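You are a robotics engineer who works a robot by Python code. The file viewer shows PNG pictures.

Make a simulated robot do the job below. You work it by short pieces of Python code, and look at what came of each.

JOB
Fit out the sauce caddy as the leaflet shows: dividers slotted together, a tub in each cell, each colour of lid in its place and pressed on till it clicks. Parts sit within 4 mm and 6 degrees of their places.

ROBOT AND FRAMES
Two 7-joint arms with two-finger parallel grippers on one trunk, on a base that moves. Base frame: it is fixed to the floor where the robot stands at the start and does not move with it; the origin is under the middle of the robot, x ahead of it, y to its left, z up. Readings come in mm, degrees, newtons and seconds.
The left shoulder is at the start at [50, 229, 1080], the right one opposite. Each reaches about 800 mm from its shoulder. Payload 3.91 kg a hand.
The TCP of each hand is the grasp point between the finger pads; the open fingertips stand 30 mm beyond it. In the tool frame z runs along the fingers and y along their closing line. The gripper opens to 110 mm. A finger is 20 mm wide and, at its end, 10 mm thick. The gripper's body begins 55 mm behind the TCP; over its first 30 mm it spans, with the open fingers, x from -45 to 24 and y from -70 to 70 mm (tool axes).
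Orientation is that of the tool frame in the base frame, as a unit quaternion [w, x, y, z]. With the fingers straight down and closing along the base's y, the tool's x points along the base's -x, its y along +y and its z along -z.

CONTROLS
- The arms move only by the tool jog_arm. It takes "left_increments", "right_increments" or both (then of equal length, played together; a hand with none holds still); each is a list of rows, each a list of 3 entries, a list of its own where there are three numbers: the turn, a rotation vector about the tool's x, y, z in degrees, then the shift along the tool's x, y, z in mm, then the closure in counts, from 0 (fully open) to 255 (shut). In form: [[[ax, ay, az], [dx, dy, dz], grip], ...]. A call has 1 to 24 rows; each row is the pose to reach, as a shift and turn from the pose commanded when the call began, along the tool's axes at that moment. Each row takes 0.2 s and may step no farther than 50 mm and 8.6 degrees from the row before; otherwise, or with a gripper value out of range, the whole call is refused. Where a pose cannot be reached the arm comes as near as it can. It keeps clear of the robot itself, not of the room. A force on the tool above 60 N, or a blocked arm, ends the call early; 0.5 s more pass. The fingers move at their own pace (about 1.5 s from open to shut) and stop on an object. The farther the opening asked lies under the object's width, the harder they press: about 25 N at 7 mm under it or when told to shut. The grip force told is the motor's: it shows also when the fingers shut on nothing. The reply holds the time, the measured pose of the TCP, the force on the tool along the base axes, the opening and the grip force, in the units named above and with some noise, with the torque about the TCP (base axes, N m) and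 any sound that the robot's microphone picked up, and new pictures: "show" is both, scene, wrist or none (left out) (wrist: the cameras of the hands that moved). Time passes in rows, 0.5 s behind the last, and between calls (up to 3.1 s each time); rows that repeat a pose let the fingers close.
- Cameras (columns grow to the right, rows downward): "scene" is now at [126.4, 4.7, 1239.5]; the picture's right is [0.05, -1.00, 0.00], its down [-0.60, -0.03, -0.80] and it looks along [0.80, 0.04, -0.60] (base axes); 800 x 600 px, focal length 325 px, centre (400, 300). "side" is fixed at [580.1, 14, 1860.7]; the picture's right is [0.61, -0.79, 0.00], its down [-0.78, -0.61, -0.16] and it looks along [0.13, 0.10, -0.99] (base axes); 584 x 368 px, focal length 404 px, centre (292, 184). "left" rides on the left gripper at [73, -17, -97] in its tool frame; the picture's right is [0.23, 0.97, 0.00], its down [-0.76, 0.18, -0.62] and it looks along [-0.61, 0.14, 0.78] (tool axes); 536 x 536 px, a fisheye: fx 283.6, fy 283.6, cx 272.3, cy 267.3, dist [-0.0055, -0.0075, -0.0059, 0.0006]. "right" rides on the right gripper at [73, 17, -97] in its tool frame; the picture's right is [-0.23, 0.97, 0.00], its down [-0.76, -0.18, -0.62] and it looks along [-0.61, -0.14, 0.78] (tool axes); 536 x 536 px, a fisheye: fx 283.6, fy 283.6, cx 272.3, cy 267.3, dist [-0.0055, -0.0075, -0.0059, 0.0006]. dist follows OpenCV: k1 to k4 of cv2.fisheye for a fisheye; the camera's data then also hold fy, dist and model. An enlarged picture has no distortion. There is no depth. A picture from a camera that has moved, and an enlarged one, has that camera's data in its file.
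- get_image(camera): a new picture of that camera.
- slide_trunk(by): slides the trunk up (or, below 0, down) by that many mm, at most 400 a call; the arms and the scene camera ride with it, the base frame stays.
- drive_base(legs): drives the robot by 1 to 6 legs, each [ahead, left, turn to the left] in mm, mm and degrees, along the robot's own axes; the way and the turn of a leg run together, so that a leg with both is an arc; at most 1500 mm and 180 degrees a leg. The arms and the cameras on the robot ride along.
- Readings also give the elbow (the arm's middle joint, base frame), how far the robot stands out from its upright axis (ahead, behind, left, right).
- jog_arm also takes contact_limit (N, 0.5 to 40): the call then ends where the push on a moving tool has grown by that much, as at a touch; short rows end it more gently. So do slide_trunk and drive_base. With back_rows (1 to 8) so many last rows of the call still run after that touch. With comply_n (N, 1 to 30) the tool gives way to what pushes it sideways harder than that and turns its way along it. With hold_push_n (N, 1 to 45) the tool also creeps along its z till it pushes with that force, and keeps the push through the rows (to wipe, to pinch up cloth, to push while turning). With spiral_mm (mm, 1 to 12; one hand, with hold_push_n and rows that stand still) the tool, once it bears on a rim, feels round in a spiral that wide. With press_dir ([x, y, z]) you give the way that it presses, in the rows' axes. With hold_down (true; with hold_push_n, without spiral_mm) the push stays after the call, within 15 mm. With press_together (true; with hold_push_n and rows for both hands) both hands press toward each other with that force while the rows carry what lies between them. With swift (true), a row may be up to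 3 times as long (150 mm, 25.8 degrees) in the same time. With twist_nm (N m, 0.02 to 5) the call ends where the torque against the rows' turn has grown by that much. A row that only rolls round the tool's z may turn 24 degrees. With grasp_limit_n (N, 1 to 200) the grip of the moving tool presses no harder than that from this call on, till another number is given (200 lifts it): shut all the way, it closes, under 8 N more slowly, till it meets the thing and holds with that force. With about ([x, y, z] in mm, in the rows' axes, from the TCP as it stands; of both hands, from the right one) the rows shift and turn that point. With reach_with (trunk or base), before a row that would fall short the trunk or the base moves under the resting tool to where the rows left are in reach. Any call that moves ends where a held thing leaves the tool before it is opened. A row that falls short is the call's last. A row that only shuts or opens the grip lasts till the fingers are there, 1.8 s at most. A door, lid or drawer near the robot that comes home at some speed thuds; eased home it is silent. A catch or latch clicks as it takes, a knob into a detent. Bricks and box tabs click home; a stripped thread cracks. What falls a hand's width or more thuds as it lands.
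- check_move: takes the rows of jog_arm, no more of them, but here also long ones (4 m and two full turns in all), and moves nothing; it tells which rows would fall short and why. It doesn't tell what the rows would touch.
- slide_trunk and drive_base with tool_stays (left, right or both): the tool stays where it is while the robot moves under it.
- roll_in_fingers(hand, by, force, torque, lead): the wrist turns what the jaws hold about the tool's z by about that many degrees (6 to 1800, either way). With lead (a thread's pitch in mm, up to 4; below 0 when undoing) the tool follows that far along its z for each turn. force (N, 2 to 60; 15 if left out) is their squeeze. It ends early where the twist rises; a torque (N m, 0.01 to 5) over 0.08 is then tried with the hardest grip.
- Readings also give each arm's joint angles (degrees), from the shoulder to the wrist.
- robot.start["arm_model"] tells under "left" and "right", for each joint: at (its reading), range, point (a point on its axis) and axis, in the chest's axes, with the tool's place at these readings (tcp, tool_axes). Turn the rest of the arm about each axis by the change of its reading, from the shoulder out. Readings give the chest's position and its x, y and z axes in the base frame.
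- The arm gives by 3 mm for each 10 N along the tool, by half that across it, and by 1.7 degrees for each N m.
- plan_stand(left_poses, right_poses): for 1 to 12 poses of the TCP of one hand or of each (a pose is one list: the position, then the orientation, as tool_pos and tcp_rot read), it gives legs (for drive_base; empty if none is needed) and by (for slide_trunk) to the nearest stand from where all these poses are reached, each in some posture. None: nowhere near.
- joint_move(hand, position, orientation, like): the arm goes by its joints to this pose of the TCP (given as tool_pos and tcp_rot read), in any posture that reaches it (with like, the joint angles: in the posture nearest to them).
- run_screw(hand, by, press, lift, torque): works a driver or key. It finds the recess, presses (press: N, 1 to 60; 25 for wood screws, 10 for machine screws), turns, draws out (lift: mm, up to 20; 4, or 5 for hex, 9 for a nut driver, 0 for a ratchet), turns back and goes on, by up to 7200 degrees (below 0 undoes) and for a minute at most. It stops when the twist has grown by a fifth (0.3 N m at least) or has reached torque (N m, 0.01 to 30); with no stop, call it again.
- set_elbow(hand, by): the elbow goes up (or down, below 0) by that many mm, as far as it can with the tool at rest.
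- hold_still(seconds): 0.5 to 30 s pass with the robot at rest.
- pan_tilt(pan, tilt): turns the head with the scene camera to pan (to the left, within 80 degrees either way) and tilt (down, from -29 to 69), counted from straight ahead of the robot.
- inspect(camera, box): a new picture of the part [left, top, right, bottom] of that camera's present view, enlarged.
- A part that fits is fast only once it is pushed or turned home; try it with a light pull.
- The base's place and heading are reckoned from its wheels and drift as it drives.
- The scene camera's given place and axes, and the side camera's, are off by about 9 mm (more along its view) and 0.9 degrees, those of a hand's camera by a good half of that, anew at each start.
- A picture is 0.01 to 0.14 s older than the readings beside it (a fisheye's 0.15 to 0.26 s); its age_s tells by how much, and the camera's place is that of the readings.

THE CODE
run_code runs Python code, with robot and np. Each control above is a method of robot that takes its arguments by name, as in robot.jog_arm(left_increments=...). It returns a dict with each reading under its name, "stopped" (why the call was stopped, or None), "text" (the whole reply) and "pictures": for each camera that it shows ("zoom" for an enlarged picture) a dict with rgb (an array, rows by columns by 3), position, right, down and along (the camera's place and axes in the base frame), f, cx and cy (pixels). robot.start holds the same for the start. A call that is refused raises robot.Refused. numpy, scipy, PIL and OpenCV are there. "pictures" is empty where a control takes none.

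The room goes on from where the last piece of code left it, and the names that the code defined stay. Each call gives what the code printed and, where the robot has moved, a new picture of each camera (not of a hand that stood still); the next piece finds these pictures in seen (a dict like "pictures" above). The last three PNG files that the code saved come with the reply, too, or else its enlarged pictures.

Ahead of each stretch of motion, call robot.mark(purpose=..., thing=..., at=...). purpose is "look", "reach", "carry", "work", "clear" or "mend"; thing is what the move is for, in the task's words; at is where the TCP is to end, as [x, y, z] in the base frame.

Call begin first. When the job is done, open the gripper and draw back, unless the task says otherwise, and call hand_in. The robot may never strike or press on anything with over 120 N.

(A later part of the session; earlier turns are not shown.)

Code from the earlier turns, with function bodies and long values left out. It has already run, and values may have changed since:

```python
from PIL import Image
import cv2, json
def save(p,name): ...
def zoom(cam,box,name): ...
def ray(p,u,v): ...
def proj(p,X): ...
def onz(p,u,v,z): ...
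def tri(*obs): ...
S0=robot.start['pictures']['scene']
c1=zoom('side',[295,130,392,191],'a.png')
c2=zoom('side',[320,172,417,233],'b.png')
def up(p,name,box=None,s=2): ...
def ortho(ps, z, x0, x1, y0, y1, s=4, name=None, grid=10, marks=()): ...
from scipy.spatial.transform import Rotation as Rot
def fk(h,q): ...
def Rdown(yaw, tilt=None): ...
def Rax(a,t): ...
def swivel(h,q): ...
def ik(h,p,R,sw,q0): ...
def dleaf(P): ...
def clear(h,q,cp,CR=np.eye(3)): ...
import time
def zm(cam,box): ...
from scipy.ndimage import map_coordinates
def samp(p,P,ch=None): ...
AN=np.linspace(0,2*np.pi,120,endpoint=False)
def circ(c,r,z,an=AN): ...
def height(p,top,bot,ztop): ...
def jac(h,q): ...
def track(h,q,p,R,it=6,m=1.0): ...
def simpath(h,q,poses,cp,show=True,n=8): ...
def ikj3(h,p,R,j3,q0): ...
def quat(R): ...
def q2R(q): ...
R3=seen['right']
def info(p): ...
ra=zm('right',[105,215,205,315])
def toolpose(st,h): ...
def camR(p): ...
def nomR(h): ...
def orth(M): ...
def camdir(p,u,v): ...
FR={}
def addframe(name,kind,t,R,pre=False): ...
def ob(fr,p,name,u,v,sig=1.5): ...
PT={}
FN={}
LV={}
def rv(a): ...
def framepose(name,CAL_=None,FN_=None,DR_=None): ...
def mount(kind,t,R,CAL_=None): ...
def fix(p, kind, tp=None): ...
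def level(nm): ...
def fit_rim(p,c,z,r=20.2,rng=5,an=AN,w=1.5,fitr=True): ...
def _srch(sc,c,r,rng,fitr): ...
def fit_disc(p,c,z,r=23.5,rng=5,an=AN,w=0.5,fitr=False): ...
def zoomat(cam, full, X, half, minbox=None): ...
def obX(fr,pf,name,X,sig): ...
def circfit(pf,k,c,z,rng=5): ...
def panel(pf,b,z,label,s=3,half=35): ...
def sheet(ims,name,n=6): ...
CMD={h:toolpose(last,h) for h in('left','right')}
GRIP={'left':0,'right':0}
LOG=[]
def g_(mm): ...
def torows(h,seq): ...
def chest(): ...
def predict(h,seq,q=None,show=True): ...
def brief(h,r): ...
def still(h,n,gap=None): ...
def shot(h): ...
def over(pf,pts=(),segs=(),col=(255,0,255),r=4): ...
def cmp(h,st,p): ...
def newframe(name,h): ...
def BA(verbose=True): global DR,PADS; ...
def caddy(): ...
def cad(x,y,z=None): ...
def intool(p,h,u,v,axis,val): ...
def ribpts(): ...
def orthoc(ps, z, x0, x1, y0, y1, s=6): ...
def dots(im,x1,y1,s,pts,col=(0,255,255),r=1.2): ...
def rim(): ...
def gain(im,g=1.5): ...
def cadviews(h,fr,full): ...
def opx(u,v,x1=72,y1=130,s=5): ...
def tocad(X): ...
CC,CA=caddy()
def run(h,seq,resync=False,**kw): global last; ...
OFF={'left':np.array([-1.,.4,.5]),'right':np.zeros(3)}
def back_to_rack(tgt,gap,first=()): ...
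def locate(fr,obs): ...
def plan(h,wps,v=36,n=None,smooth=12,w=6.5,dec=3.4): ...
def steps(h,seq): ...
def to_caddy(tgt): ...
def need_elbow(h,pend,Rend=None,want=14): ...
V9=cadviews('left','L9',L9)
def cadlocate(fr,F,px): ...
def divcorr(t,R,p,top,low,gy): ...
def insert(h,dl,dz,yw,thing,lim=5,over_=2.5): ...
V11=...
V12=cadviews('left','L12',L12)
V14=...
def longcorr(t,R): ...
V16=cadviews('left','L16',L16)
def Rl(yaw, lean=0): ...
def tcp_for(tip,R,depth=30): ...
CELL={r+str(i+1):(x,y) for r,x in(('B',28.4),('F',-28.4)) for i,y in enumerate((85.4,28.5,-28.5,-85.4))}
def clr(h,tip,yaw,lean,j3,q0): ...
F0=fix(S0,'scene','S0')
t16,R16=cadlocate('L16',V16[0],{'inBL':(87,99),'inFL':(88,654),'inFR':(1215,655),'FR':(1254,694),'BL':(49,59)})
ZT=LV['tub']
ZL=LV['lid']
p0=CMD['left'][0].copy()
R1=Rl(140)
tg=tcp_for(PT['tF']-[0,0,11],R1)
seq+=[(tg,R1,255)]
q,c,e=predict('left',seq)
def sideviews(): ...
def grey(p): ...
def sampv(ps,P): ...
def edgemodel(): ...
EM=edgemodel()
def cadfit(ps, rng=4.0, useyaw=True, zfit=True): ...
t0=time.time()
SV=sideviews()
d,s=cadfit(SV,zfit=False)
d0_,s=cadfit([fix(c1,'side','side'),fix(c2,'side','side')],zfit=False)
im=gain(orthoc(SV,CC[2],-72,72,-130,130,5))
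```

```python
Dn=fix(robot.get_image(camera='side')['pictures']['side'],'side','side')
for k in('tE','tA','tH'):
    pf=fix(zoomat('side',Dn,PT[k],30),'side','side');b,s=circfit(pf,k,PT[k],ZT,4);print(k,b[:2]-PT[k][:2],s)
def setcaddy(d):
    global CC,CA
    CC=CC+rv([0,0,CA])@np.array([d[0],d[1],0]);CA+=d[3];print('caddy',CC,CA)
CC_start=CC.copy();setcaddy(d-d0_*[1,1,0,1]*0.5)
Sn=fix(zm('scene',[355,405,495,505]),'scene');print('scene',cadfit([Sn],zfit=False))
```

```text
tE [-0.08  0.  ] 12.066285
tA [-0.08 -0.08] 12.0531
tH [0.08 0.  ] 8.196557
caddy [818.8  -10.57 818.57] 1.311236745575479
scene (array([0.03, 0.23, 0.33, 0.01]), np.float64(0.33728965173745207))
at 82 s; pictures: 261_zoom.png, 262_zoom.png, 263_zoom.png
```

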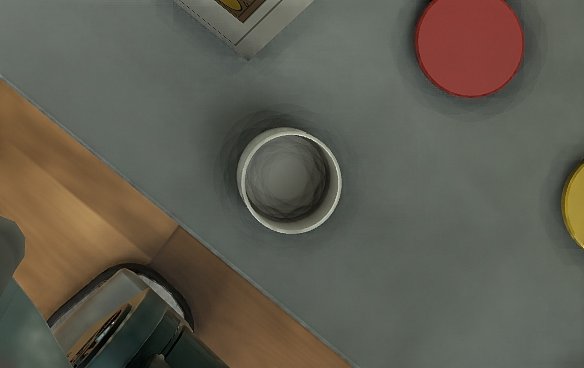

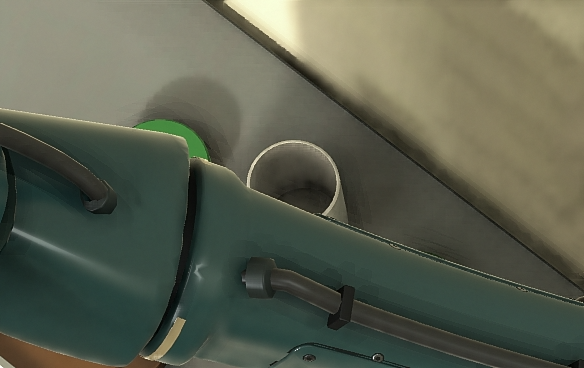

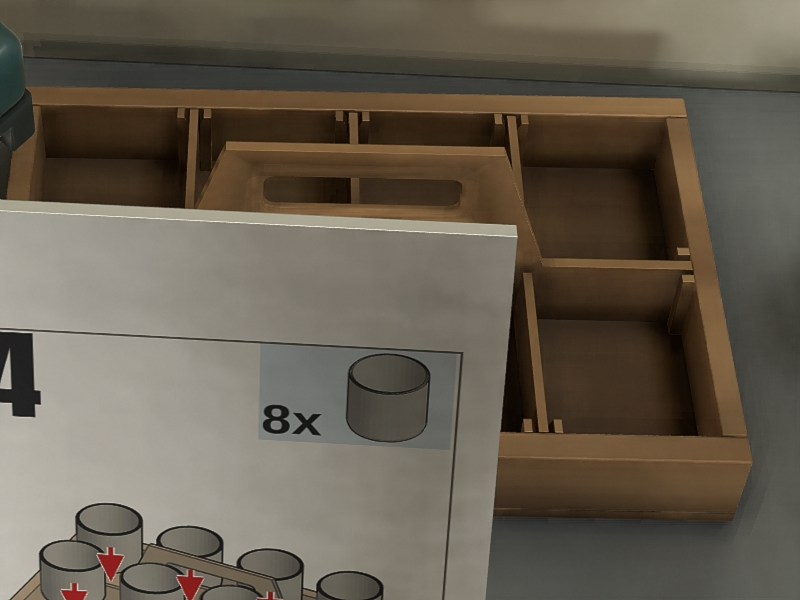

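```python
CMD['left']=(CMD['left'][0]+[-1.8,1.0,0.5],CMD['left'][1]);OFF['left']=np.zeros(3)
SPREAD={'1':1.0,'2':0.7,'3':-0.7,'4':-1.0}
def cellp(k,z): return cad(CELL[k][0],CELL[k][1]+SPREAD[k[1]],z)
ZFLOOR=783.6;HT=49.2
def look(h,name,expect,r0=20.2,kind='t',show=True):
    # locate the hand against the caddy; find the held thing's top centre; expect = its expected place
    full=newframe(name,h);V=cadviews(h,name,full);d,s=cadfit(V)
    t,R=framepose(name);Y=rv([0,0,-d[3]]);sh=rv([0,0,CA])@d[:3]
    t2=Y@(t-CC-sh)+CC;R2=Y@R;FR[name]=(h,t2,R2,False);FN[name]=np.zeros(6)
    F=fix(full,h,name);e=np.array(expect)+(t2-CMD[h][0]);pf=fix(zoomat(h,F,e,30),h,name)
    if kind=='t': b,s2=fit_rim(pf,e,e[2],rng=5)
    else: b,s2=fit_disc(pf,e,e[2],rng=5,fitr=True,an=LAN(pf,e))
    c=pf['position']+(np.array([b[0],b[1],e[2]])-pf['position'])*r0/b[2]
    print('caddy fit',d,round(s,2),'| tool-cmd',t2-CMD[h][0],'| held',c,'vs expected',c-e,'r',round(b[2],2),'score',round(s2,1),'in tool',R2.T@(c-t2))
    if show:
        V=[fix(p,h,name) for p in V];im=gain(orthoc(V,CC[2],-72,72,-130,130,3));dots(im,72,130,3,rim(),r=1)
        pn=panel(pf,b,e[2],'held',s=6,half=36);Image.fromarray(np.hstack([im,pn])).save('a.png')
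    return t2,R2,c
R2_=Rl(180+CA);rimz=826.5+HT;tg=tcp_for(cellp('B2',rimz-11),R2_);p0=CMD['left'][0].copy()
robot.mark(purpose='carry',thing='tub into the back row, second cell',at=(tg-[0,0,43]).tolist())
seq=plan('left',[(p0+[0,0,30],None,None),(p0+[15,-10,56],Rdown(150),None),(tg+[6,50,6],Rdown(175),None),(tg,R2_,None)],v=28,smooth=8)
q,c,e=predict('left',seq);print(steps('left',seq))
if c>10 and e<1:
    r=run('left',seq);tl,Rl_,hc=look('left','L17',cellp('B2',rimz))
```

```text
predict: clear [26, 39, 51, 58, 58, 59, 59, 58, 55, 53, 53] err 0.0 q [  76.    8. -104.   68.   83.  -70.   65.] sw 6
(np.float64(22.6), np.float64(6.3))
left t 85.1 pos [844.7  19.4 893.9] off [-1.83  0.13 -0.8 ] rot off [ 0.   -0.11 -0.05] F [0.2, -1.4, 0.4] T [0.0, -0.02, -0.02] gap 41.3 9.4
   q [76.4, 7.9, -104.4, 68.8, 82.7, -70.1, 65.4] sw 6 clr 52 chest [ 351.9   11.5 1265.5] stopped: None
   > left joints allow a turn about the tool's z of: [230.0, -110.0]
caddy fit [-1.08 -0.02  0.67 -0.02] 0.42 | tool-cmd [-1.75 -0.31 -1.07] | held [847.5   18.64 872.76] vs expected [ 2.71 -0.32 -1.88] r 19.87 score 8.2 in tool [-2.67 -0.38 20.88]
at 85 s; pictures: scene, left, side, a.png
```

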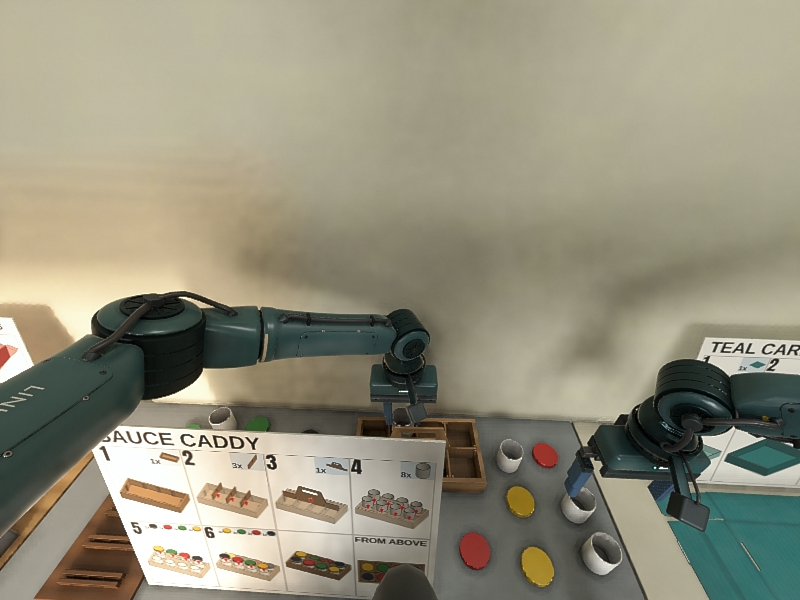

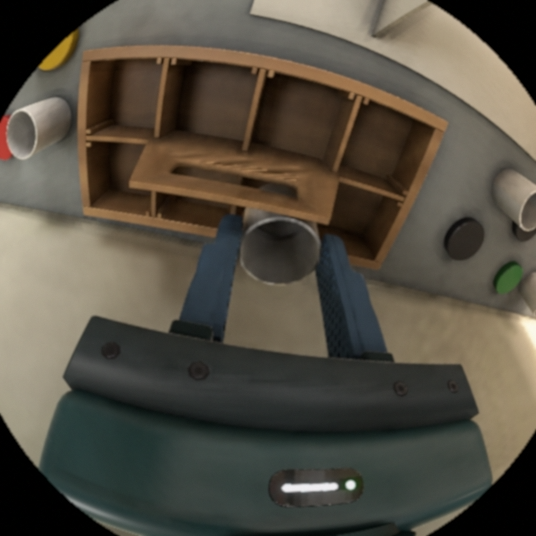

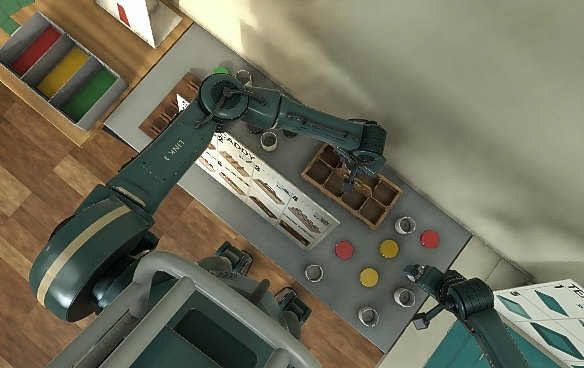

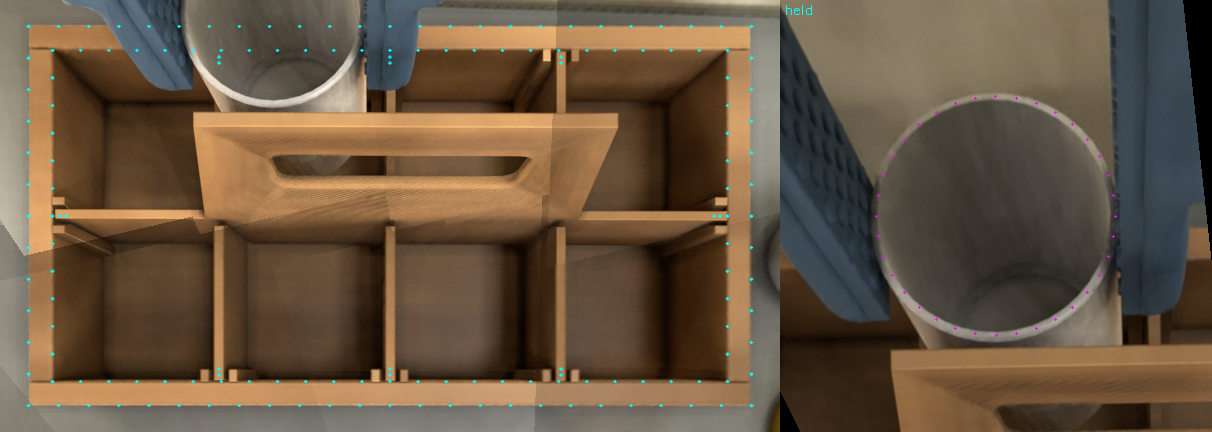

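```python
def setdown(h,hc,cell,lim=3,over_=3):
    p0=CMD[h][0].copy();Rn=CMD[h][1];tgt=cellp(cell,ZFLOOR+HT);dl=np.r_[(tgt-hc)[:2],0];dz=hc[2]-tgt[2];print('correct',dl,'down',round(dz,1))
    ds=[3,7]+list(np.arange(12,dz-4,5))+[dz-2,dz,dz+over_/2,dz+over_]
    r=run(h,[(p0+dl*min(1,d/6)+[0,0,-d],Rn,255) for d in ds],contact_limit=lim);print('went down',round(p0[2]-CMD[h][0][2],1));return r
def release(h,gap=46.5):
    seq=still(h,1,gap);GRIP[h]=g_(gap);return seq
def rebase(h,t,R=None,w=0.7):
    CMD[h]=(CMD[h][0]+w*(t-CMD[h][0]),CMD[h][1] if R is None else Rot.from_matrix([R,CMD[h][1]]).mean().as_matrix())
def quiet(h,r):
    t,R=toolpose(r,h);print(h,'t',r['t'],'pos',t,'off',t-CMD[h][0],'F',r[h+'_wrist_force'],'gap',r[h+'_finger_gap'],r[h+'_finger_force'],'j3',r[h+'_joint angles'][2],'clr %.0f'%clear(h,r[h+'_joint angles'],*chest()),'chest z',r['chest position'][2],'STOP '+r['stopped'][:90] if r['stopped'] else '')
    known=('t:','left_','right_','trunk travel','robot x','stands out','chest ','head pan','stopped in')
    for l in r['text'].split('\n'):
        if (not l.startswith(known) or 'mean' in l) and 'joints allow' not in l: print('   >',l)
brief=quiet
rebase('left',tl,Rl_)
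r=setdown('left',hc,'B2')
if r['stopped'] and abs(CMD['left'][0][2]-852)<4:
    p0=CMD['left'][0].copy();R1=Rl(200);tg=tcp_for(PT['tH']-[0,0,11.5],R1)
    robot.mark(purpose='reach',thing='tub (left, far)',at=tg.tolist())
    seq=release('left')+plan('left',[(p0+[0,0,25],None,None),(p0+[3,40,48],None,56),((858,300,900),Rl(195),None),(tg+[0,0,35],R1,None),(tg,None,None)],v=36,smooth=9)+[(tg,R1,255)]
    q,c,e=predict('left',seq);print(steps('left',seq))
    if c>10 and e<1: r=run('left',seq)
```

```text
correct [-0.97  0.63  0.  ] down 40.0
left t 87.9 pos [845.3  20.1 852.8] off [0.96 0.41 1.8 ] F [-0.4, 0.5, 0.6] gap 41.3 8.5 j3 -105.2 clr 26 chest z 1265.5 STOP stopped in row 11 (left hand): the force on the tool changed by as much as was asked; the 
   cmd now [844.34  19.69 852.8 ] row 10
went down 41.2
predict: clear [26, 33, 47, 56, 56, 55, 53, 51, 49, 47, 43, 40, 41, 33, 25, 24, 24] err 0.0 q [  71.   48. -104.   64.   90.  -59.   38.] sw 18
(np.float64(35.4), np.float64(2.0))
left t 92.7 pos [862.9 394.  846.9] off [-0.57  0.46  1.55] F [0.1, 1.0, -0.8] gap 41.4 9.3 j3 -101.6 clr 23 chest z 1265.8
at 93 s; pictures: scene, left, side
```

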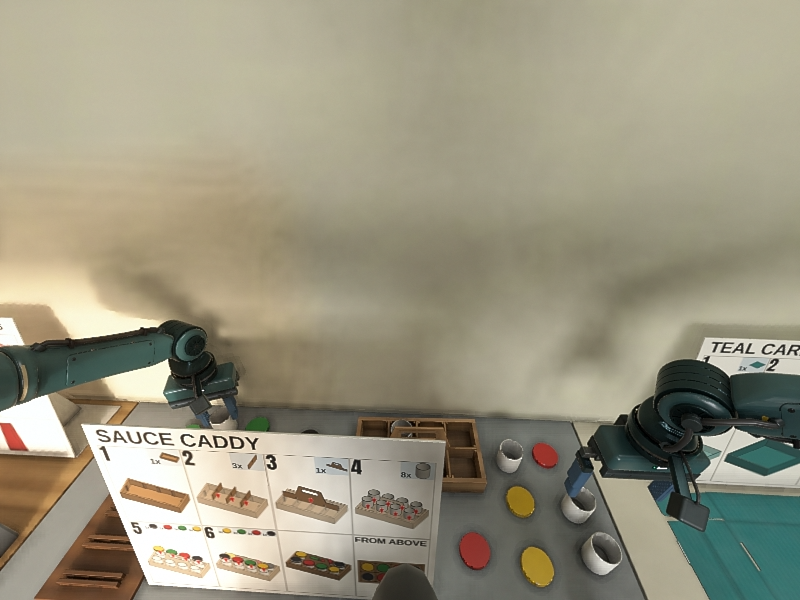

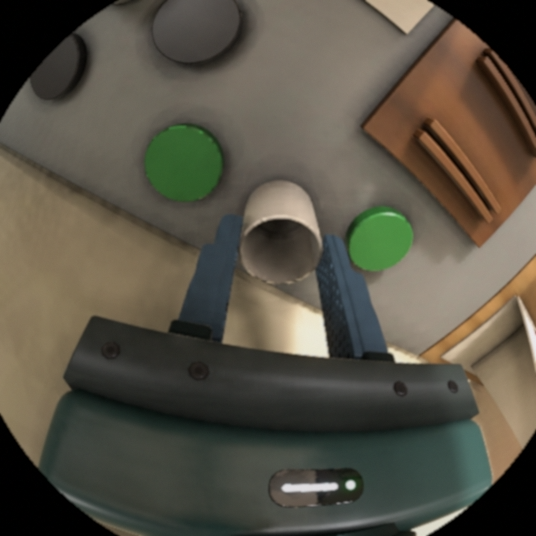

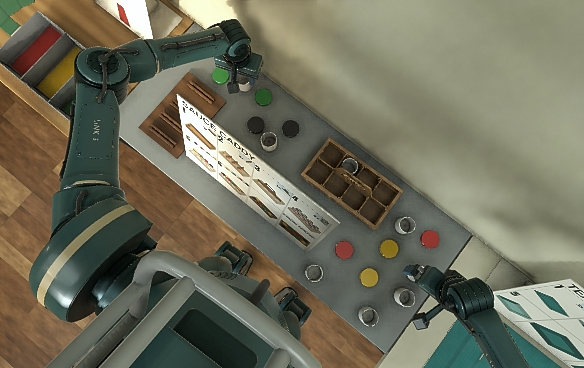

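```python
TUB={}
def survey(cells,lids=(),name='b.png',upd=True):
    SV=sideviews();d,s=cadfit(SV,zfit=False,rng=2.5);print('caddy shift',d,round(s,2))
    if upd and s>0.25: setcaddy(d-d0_*[1,1,0,1]*0.5)
    z=ZFLOOR+HT;im=gain(orthoc(SV,z,-72,72,-130,130,4),1.3)
    for k in list(cells)+list(lids):
        e=cad(*CELL[k],z);pf=min(SV,key=lambda p:np.linalg.norm((proj(p,e)[0]-[292,184])/[292,184],np.inf))
        if k in cells: b,s=fit_rim(pf,e,z,rng=5,fitr=False)
        else:
            a0=np.arctan2(e[1]-pf['position'][1],e[0]-pf['position'][0]);b,s=fit_disc(pf,e,ZLID,an=a0+np.linspace(-1.6,1.6,80),rng=5)
        c=tocad([b[0],b[1],z]);TUB[k]=c[:2];print(k,'off its cell by',c[:2]-CELL[k],'score',round(s,1))
        dots(im,72,130,4,[c[:2]+b[2]*np.array([np.cos(a),np.sin(a)]) for a in AN[::6]],col=(255,0,255),r=1)
    Image.fromarray(im).save(name)
survey(['B2'])
R2_=Rl(222);rimz=826.5+HT;tg=tcp_for(cellp('B1',rimz-10.5),R2_);p0=CMD['left'][0].copy()
robot.mark(purpose='carry',thing='tub into the back row, left cell',at=(tg-[0,0,43]).tolist())
seq=plan('left',[(p0+[0,0,22],None,None),(p0+[-5,-50,52],None,None),(tg+[2,60,8],R2_,None),(tg,R2_,None)],v=34,smooth=10)
q,c,e=predict('left',seq);print(steps('left',seq))
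if c>10 and e<1:
    r=run('left',seq);tl,Rl_,hc=look('left','L18',cellp('B1',rimz));need_elbow('left',CMD['left'][0]-[0,0,44])
```

```text
caddy shift [-0.04  0.11 -0.03 -0.  ] 0.52
caddy [818.81 -10.57 818.57] 1.3056008356050959
B2 off its cell by [0.14 2.02] score 11.9
predict: clear [27, 35, 39, 41, 43, 44, 46, 48, 49, 49, 48, 47, 47] err 0.0 q [  75.   18. -101.   76.   79.  -71.  103.] sw 4
(np.float64(33.2), np.float64(3.5))
left t 95.7 pos [846.6  76.5 894.7] off [ 1.37  0.05 -0.5 ] F [-0.3, -0.2, -0.4] gap 41.4 9.4 j3 -102.0 clr 49 chest z 1267.0 
caddy fit [-0.19  0.1   0.13  0.13] 0.36 | tool-cmd [ 0.58 -0.17  0.04] | held [846.57  77.65 873.84] vs expected [ 0.76  1.37 -1.89] r 19.87 score 8.8 in tool [-1.57  0.51 21.39]
predict: clear [46, 37, 29, 24, 24] err 0.0 q [  71.   15. -104.   70.   78.  -67.  102.] sw 5
at 96 s; pictures: scene, left, side, b.png, a.png
```

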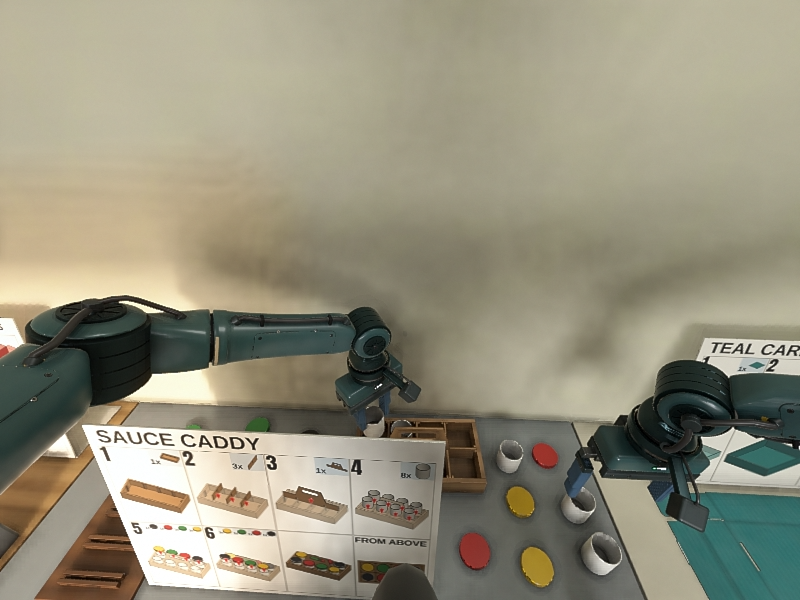

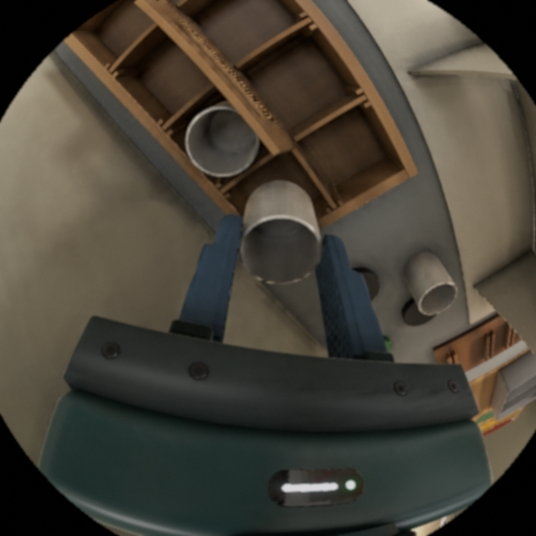

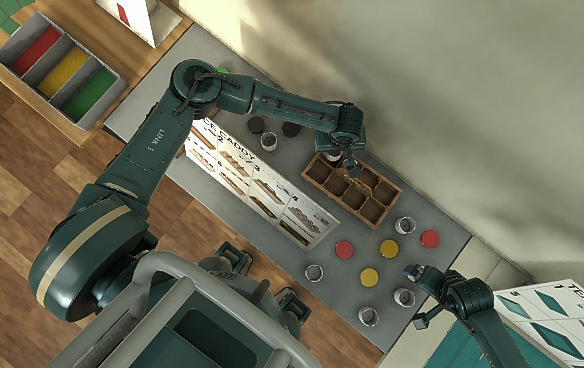

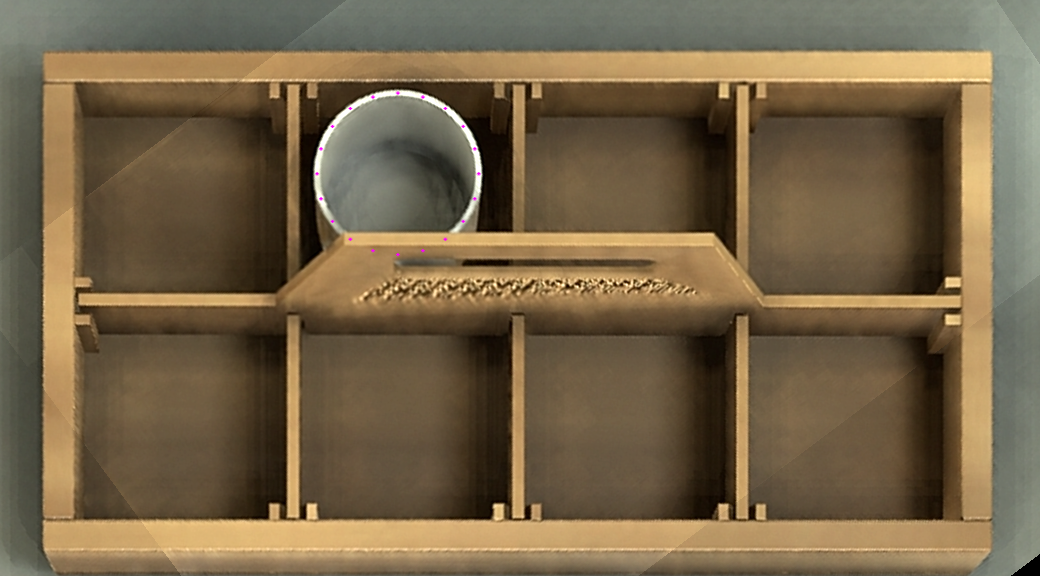

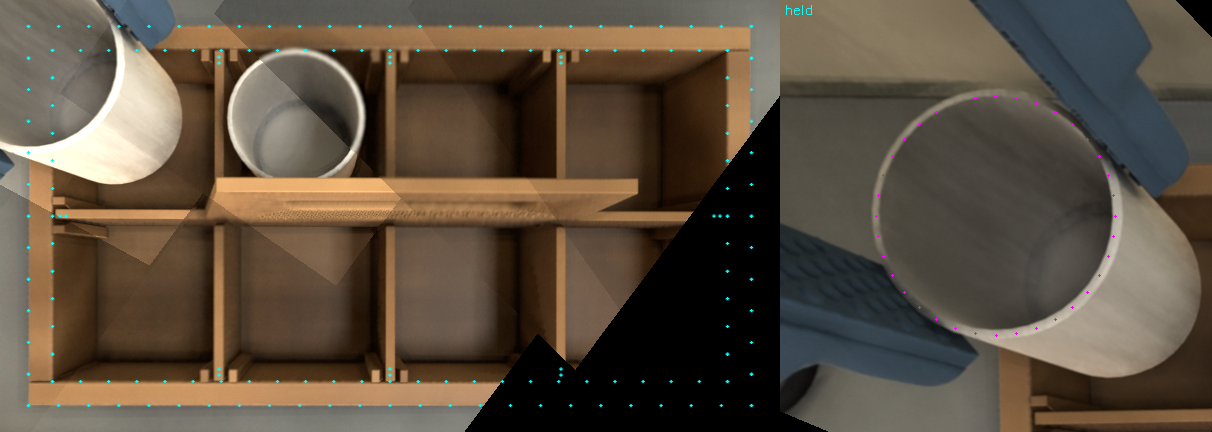

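```python
def fit_rim2(p,c,z,rng=4,an=AN,fitr=True,w=0.35):
    def sc(x,y,rr):
        k=rr/20.2;s=0
        for r_,sg in((21*k,1),(19.4*k,-1)):
            v=sg*(np.log(samp(p,circ((x,y),r_-w,z,an)).sum(1)+30)-np.log(samp(p,circ((x,y),r_+w,z,an)).sum(1)+30))
            s+=(np.sqrt(np.clip(np.abs(v),0,.4))*np.where(v>0,1,.4)).mean()
        return s
    b,_=fit_rim(p,c,z,rng=rng,fitr=fitr)
    from scipy.optimize import minimize
    best=None
    for dr in((0,.35) if fitr else (0,)):
        x0=b+[0,0,dr];f=lambda e:-sc(e[0],e[1],e[2] if fitr else 20.2)
        r=minimize(f,x0,method='Nelder-Mead',options=dict(initial_simplex=np.vstack([x0,x0+np.diag([.4,.4,.25])]),xatol=.02,fatol=1e-5))
        if best is None or r.fun<best.fun: best=r
    x=best.x
    if not fitr: x[2]=20.2
    return x,-best.fun
def held(h,name,e,kind='t'):
    t2,R2=framepose(name);F=fix(robot.get_image(camera=h)['pictures'][h],h,name);pf=fix(zoomat(h,F,e,30),h,name)
    b,s2=fit_rim2(pf,e,e[2]);c=pf['position']+(np.array([b[0],b[1],e[2]])-pf['position'])*20.2/b[2]
    print('held',c,'r',round(b[2],2),'score',round(s2,2),'in tool',R2.T@(c-t2));return c,panel(pf,b,e[2],'held',s=6,half=36)
def look(h,name,expect):
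    full=newframe(name,h);V=cadviews(h,name,full);d,s=cadfit(V)
    t,R=framepose(name);Y=rv([0,0,-d[3]]);sh=rv([0,0,CA])@d[:3]
    t2=Y@(t-CC-sh)+CC;R2=Y@R;FR[name]=(h,t2,R2,False);FN[name]=np.zeros(6)
    print('caddy fit',d,round(s,2),'| tool-cmd',t2-CMD[h][0])
    c,pn=held(h,name,np.array(expect)+(t2-CMD[h][0]))
    V=[fix(p,h,name) for p in V];im=gain(orthoc(V,CC[2],-72,72,-130,130,3));dots(im,72,130,3,rim(),r=1);Image.fromarray(np.hstack([im,pn])).save('a.png')
    return t2,R2,c
hc,pn=held('left','L18',cellp('B1',rimz));Image.fromarray(pn).save('a.png');print(cellp('B1',0))
SPREAD.update({'1':0.7,'2':0.5,'3':-0.5,'4':-0.7})
rebase('left',tl,Rl_)
r=setdown('left',hc,'B1')
```

```text
held [846.34  76.52 875.49] r 20.16 score 0.93 in tool [-0.64 -0.18 19.74]
[845.23  76.45   0.  ]
correct [-1.1  -0.37  0.  ] down 42.7
left t 98.7 pos [845.8  75.8 852.6] off [ 1.27 -0.16  3.07] F [-0.7, 0.1, 0.5] gap 41.4 9.1 j3 -104.5 clr 26 chest z 1266.9 STOP stopped in row 12 (left hand): the force on the tool changed by as much as was asked; the 
   cmd now [844.53  75.96 852.6 ] row 10
went down 42.6
at 99 s; pictures: scene, left, side, a.png
```

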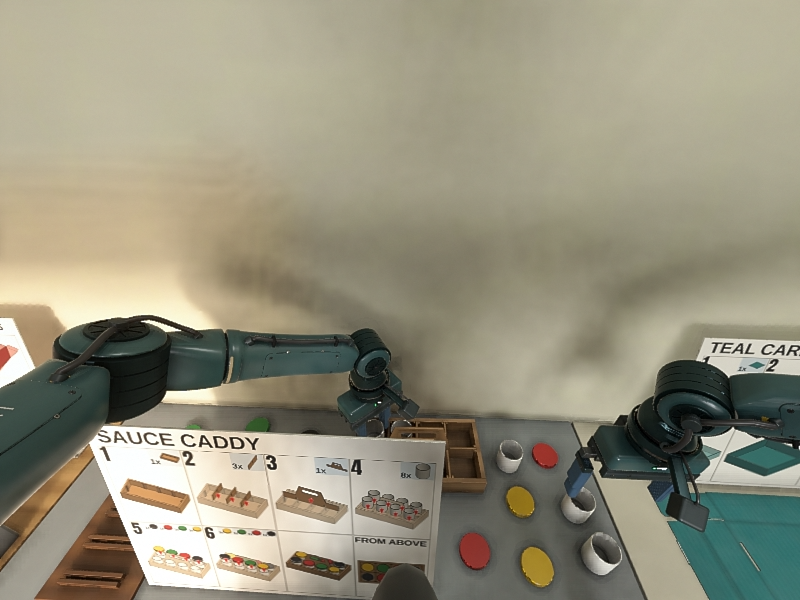

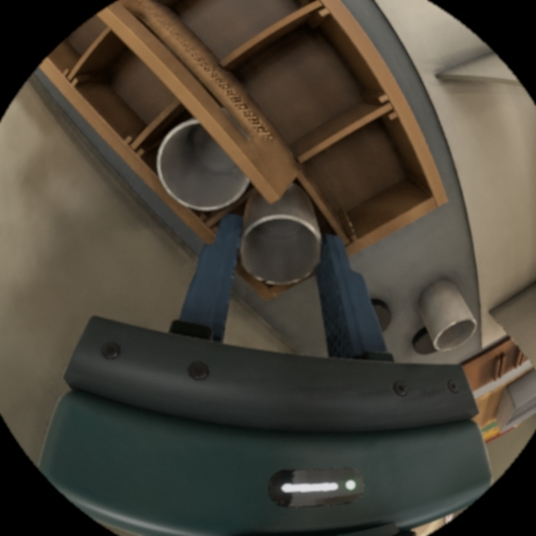

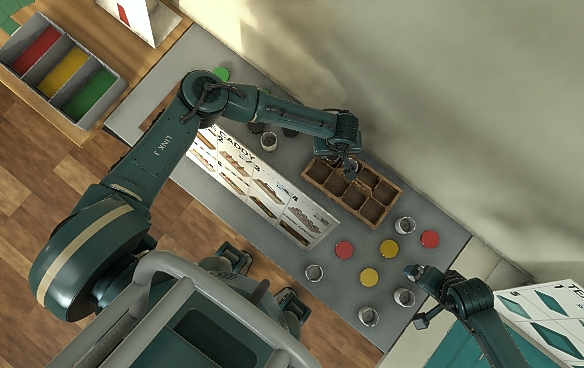

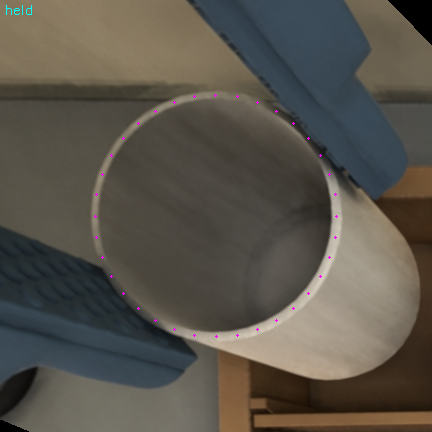

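```python
p0=CMD['left'][0].copy();R1=Rl(181.3,12);tgG=tcp_for(PT['tG']-[0,0,10],R1)
robot.mark(purpose='reach',thing='tub (left, behind the leaflet)',at=tgG.tolist())
seq=release('left')+plan('left',[(p0+[0,0,24],None,None),(p0+[-4,35,48],Rl(212,3),56),(tgG+[18,-35,50],Rl(188,12),None),(tgG+[0,0,34],R1,None)],v=30,smooth=9)
q,c,e=predict('left',seq);print(steps('left',seq))
if c>10 and e<1:
    r=run('left',seq)
    r=robot.set_elbow(hand='left',by=80);last=r;brief('left',r)
    seq=plan('left',[(tgG,R1,None)],n=4)+[(tgG,R1,255)];q,c,e=predict('left',seq)
    if c>15: r=run('left',seq)
```

```text
predict: clear [26, 31, 42, 50, 51, 48, 45, 42, 36, 28, 23, 23] err 0.0 q [  75.   42. -106.   90.   88.  -72.   50.] sw 11
(np.float64(24.1), np.float64(5.9))
left t 101.7 pos [780.6 230.9 880.9] off [ 1.88 -0.91  0.69] F [-0.2, 0.3, -0.2] gap 56.1 0.0 j3 -103.9 clr 21 chest z 1267.6 
left t 103.1 pos [780.7 231.2 880.7] off [ 1.98 -0.61  0.49] F [0.8, 0.2, 0.7] gap 56.1 0.1 j3 -139.4 clr 28 chest z 1264.5 
predict: clear [29, 34, 36, 37, 37] err 0.0 q [  91.   29. -140.   85.  110.  -49.   45.] sw 41
left t 105.6 pos [779.3 229.7 845.4] off [ 0.58 -2.11 -0.81] F [0.2, -0.5, -0.3] gap 40.6 9.8 j3 -131.6 clr 35 chest z 1268.4
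at 106 s; pictures: scene, left, side
```

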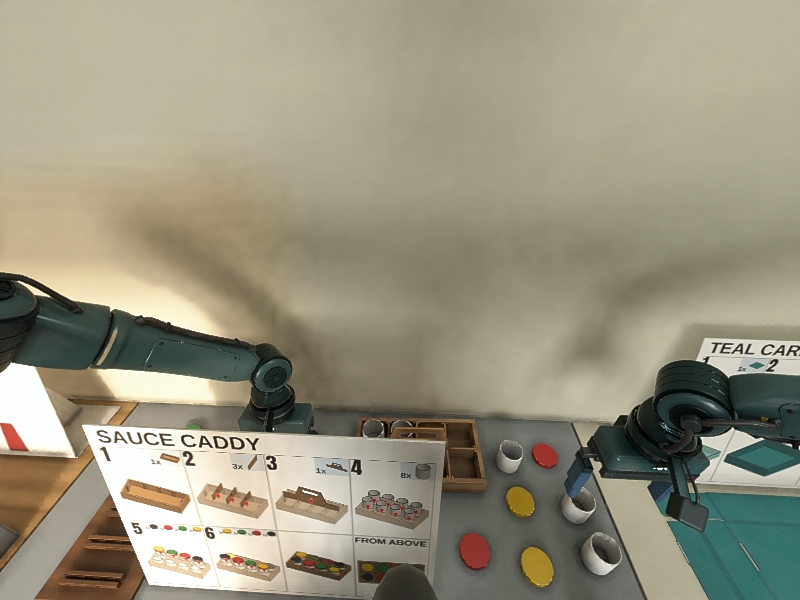

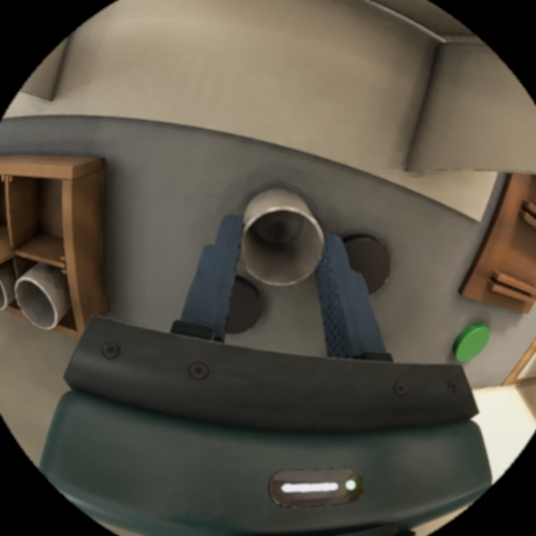

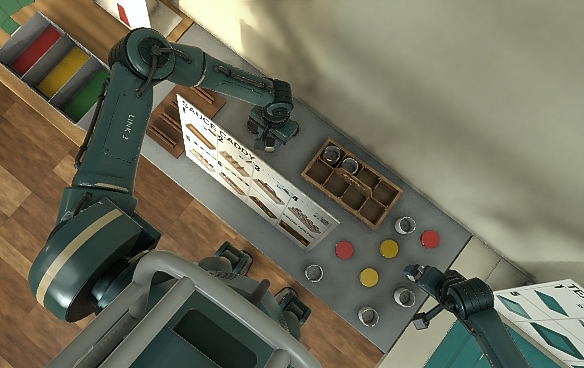

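```python
survey(['B1','B2'])
for p,u,v in [(ra,62,536),(ra,254,536),(ra,316,133),(ra,385,255)]: print(intool(p,'right',u,v,1,-55.6))
for u,v in [(86,333),(135,345)]: print('pad base',intool(R3,'right',u,v,1,-55.6))
R2_=Rl(180+CA,11);rimz=826.5+HT;tg=tcp_for(cellp('F2',rimz-10),R2_);p0=CMD['left'][0].copy()
robot.mark(purpose='carry',thing='tub into the front row, second cell',at=(tg-[0,0,43]).tolist())
seq=plan('left',[(p0+[3,0,24],None,None),(p0+[14,-40,54],None,None),(tg+[-3,60,6],R2_,None),(tg,R2_,None)],v=32,smooth=10)
q,c,e=predict('left',seq);print(steps('left',seq))
```

```text
caddy shift [-0.06  0.16 -0.08  0.04] 0.52
caddy [818.78 -10.53 818.57] 1.346137795085426
B1 off its cell by [0.03 1.07] score 15.6
B2 off its cell by [0.22 1.94] score 11.9
[  9.82 -55.6  -33.25]
[ -9.73 -55.6  -17.35]
[  9.84 -55.6   29.93]
[ -9.4  -55.6   29.85]
pad base [ 19.66 -55.6  -48.6 ]
pad base [ -6.46 -55.6  -33.57]
predict: clear [36, 34, 35, 35, 34, 34, 33, 35, 37, 37, 38] err 0.0 q [  87.    4. -123.   72.  110.  -62.   62.] sw 26
(np.float64(29.4), np.float64(0.3))
at 106 s; pictures: b.png
```

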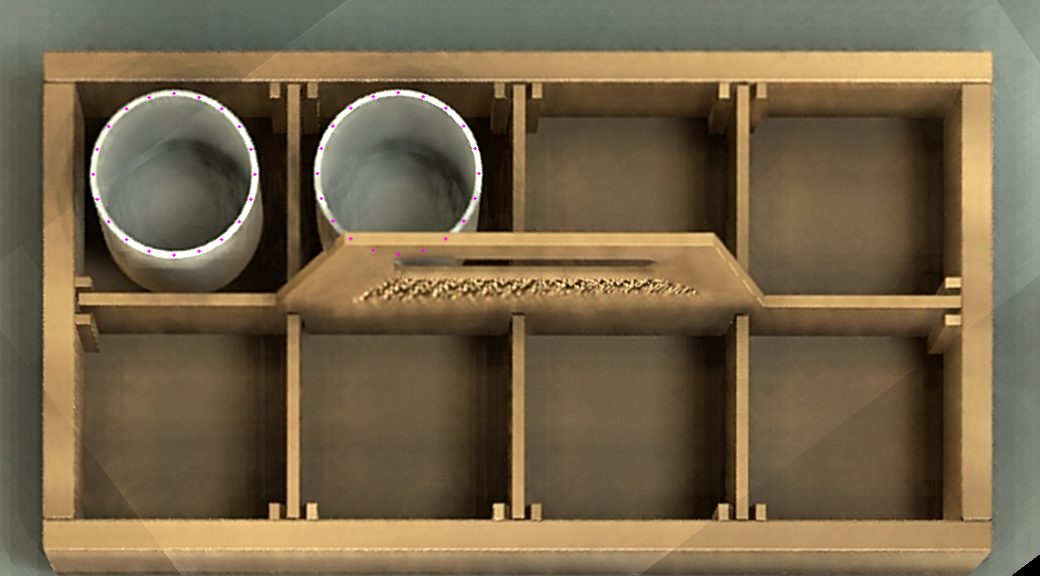

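```python
r=run('left',seq);tl,Rl_,hc=look('left','L19',cellp('F2',rimz))
if np.linalg.norm((hc-cellp('F2',0))[:2])<5 and not need_elbow('left',CMD['left'][0]-[0,0,44]):
    rebase('left',tl,Rl_);r=setdown('left',hc,'F2')
```

```text
left t 108.2 pos [796.6  19.  893.4] off [ 1.17  1.07 -1.75] F [-0.4, 0.6, -0.3] gap 40.6 9.3 j3 -115.8 clr 39 chest z 1268.6 
caddy fit [-0.1   0.1   0.43 -0.01] 0.35 | tool-cmd [ 0.63  0.64 -2.59]
held [789.97  18.22 874.55] r 20.43 score 0.87 in tool [ 2.53 -0.23 18.84]
predict: clear [39, 43, 45, 41, 40] err 0.0 q [  77.    4. -117.   66.  101.  -64.   61.] sw 18
correct [-0.26 -0.42  0.  ] down 41.8
left t 111.3 pos [796.8  17.  851.3] off [ 1.19 -0.95  2.72] F [-0.3, -1.0, 0.8] gap 40.6 9.0 j3 -116.5 clr 39 chest z 1268.6 STOP stopped in row 12 (left hand): the force on the tool changed by as much as was asked; the 
   cmd now [795.61  17.95 851.3 ] row 11
went down 42.0
at 111 s; pictures: scene, left, side, a.png
```

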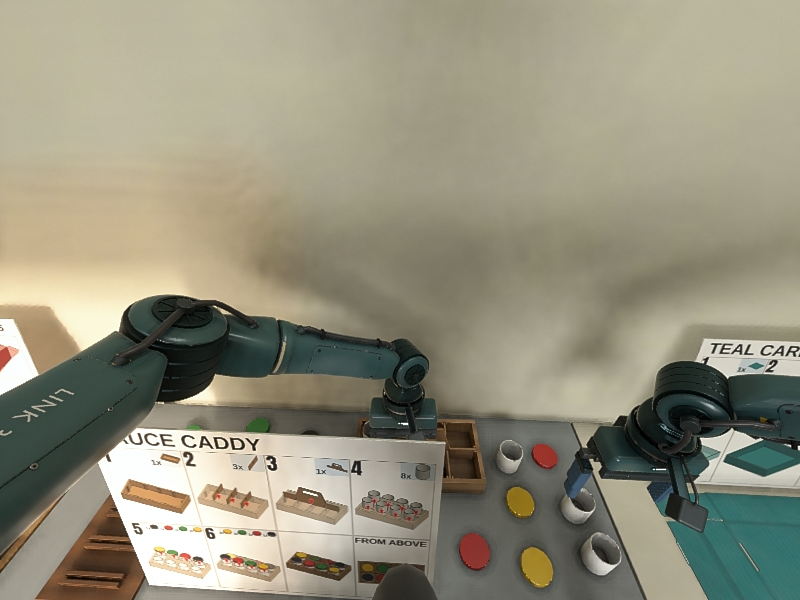

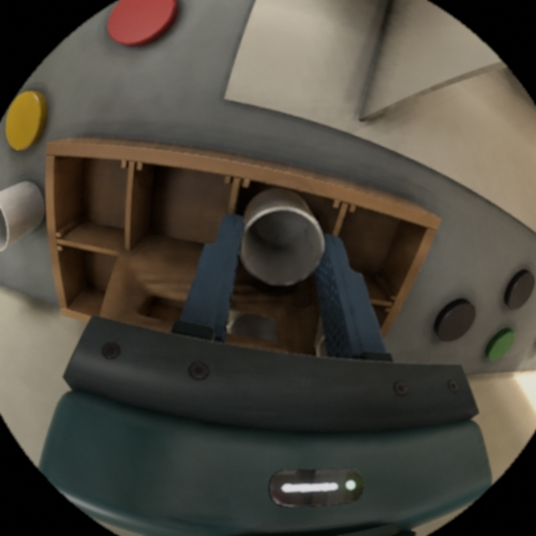

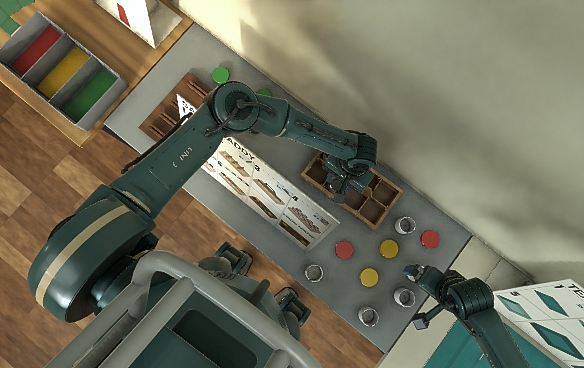

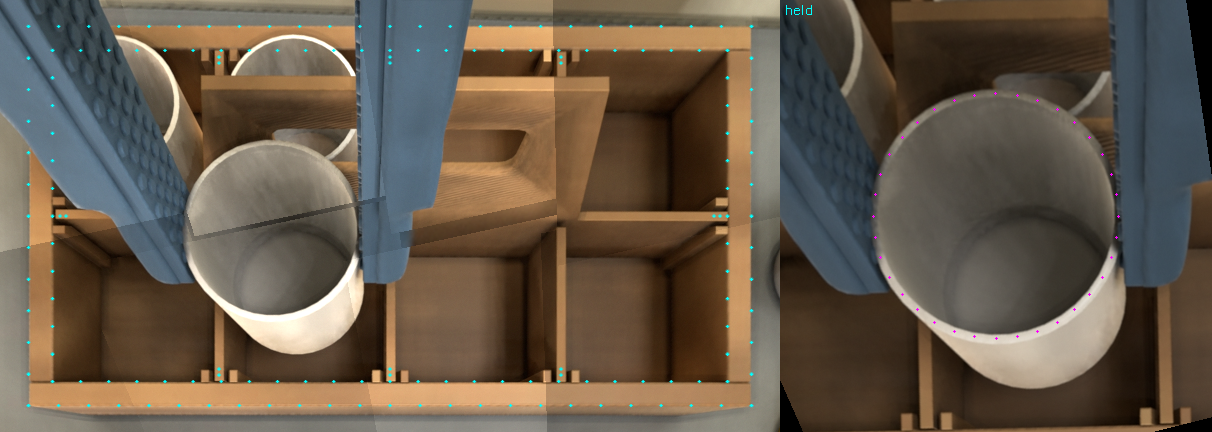

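```python
def pad2(a,b):
    n=max(len(a),len(b));return a+[a[-1]]*(n-len(a)),b+[b[-1]]*(n-len(b))
def run2(sl,sr,**kw):
    global last
    sl,sr=pad2(sl,sr)
    r=robot.jog_arm(left_increments=torows('left',sl),right_increments=torows('right',sr),**kw);last=r;LOG.append(('both',r,(sl,sr)))
    for h,s in(('left',sl),('right',sr)):
        CMD[h]=(s[-1][0].copy(),s[-1][1].copy());GRIP[h]=s[-1][2];brief(h,r)
        if r['stopped']: CMD[h]=toolpose(r,h)
    return r
rp=np.mean([l[1]['right_tool_pos'] for l in LOG[-4:]],0);print(rp,last['right_joint angles'],[l[1]['right_tool_pos'] for l in LOG[::5]])
CMD['right']=(rp,toolpose(last,'right')[1])
p0=CMD['left'][0].copy()
sl=release('left')+plan('left',[(p0+[0,0,26],None,None),(p0+[-2,45,50],None,60),((806,170,902),Rl(180,4),None),((812,300,902),Rl(180),None)],v=34,smooth=9)
R1=Rl(165);tg=tcp_for(PT['tD']-[0,0,11],R1)
sr=plan('right',[(tg+[0,0,40],R1,57),(tg,None,None)],n=len(sl)-1,smooth=8)+[(tg,R1,255)]
a=predict('left',sl);b=predict('right',sr);print(steps('left',sl),steps('right',sr))
robot.mark(purpose='reach',thing='tub (right)',at=tg.tolist())
if min(a[1],b[1])>10: r=run2(sl,sr,grasp_limit_n=10)
survey(['B1','B2','F2'])
```

```text
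[ 711.65 -290.45  939.98] [100.7, 64.3, -131.3, 118.4, -101.8, 60.1, -124.4] [[711.7, -290.4, 940.0], [711.5, -290.4, 940.0], [711.6, -290.4, 940.0], [711.5, -290.5, 940.0], [711.5, -290.5, 940.0], [711.7, -290.4, 940.0], [711.6, -290.4, 940.0]]
predict: clear [39, 45, 41, 35, 34, 34, 34, 34, 34, 34, 34, 34, 34] err 0.0 q [  91.   49. -124.   93.   89.  -56.   45.] sw 25
predict: clear [186, 185, 185, 185, 186, 187, 186, 185, 185, 185, 185, 185, 185] err 0.0 q [  86.   53. -131.  103. -105.   48. -109.] sw 30
(np.float64(33.2), np.float64(2.2)) (np.float64(12.6), np.float64(2.3))
left t 114.3 pos [814.2 300.5 901.6] off [ 2.2  0.5 -0.4] F [0.1, 0.7, 0.2] gap 60.6 0.1 j3 -123.9 clr 35 chest z 1266.1 
right t 114.3 pos [ 735.7 -286.   846.9] off [-0.31 -0.91  1.04] F [-0.2, -0.2, 0.5] gap 53.8 0.0 j3 -123.2 clr 186 chest z 1266.1 
caddy shift [-0.03  0.12 -0.19 -0.  ] 0.52
caddy [818.79 -10.53 818.57] 1.3402448248248557
B1 off its cell by [0.03 1.07] score 15.8
B2 off its cell by [0.22 2.02] score 12.0
F2 off its cell by [ 0.25 -0.01] score 15.5
at 115 s; pictures: scene, right, left, side, b.png
```

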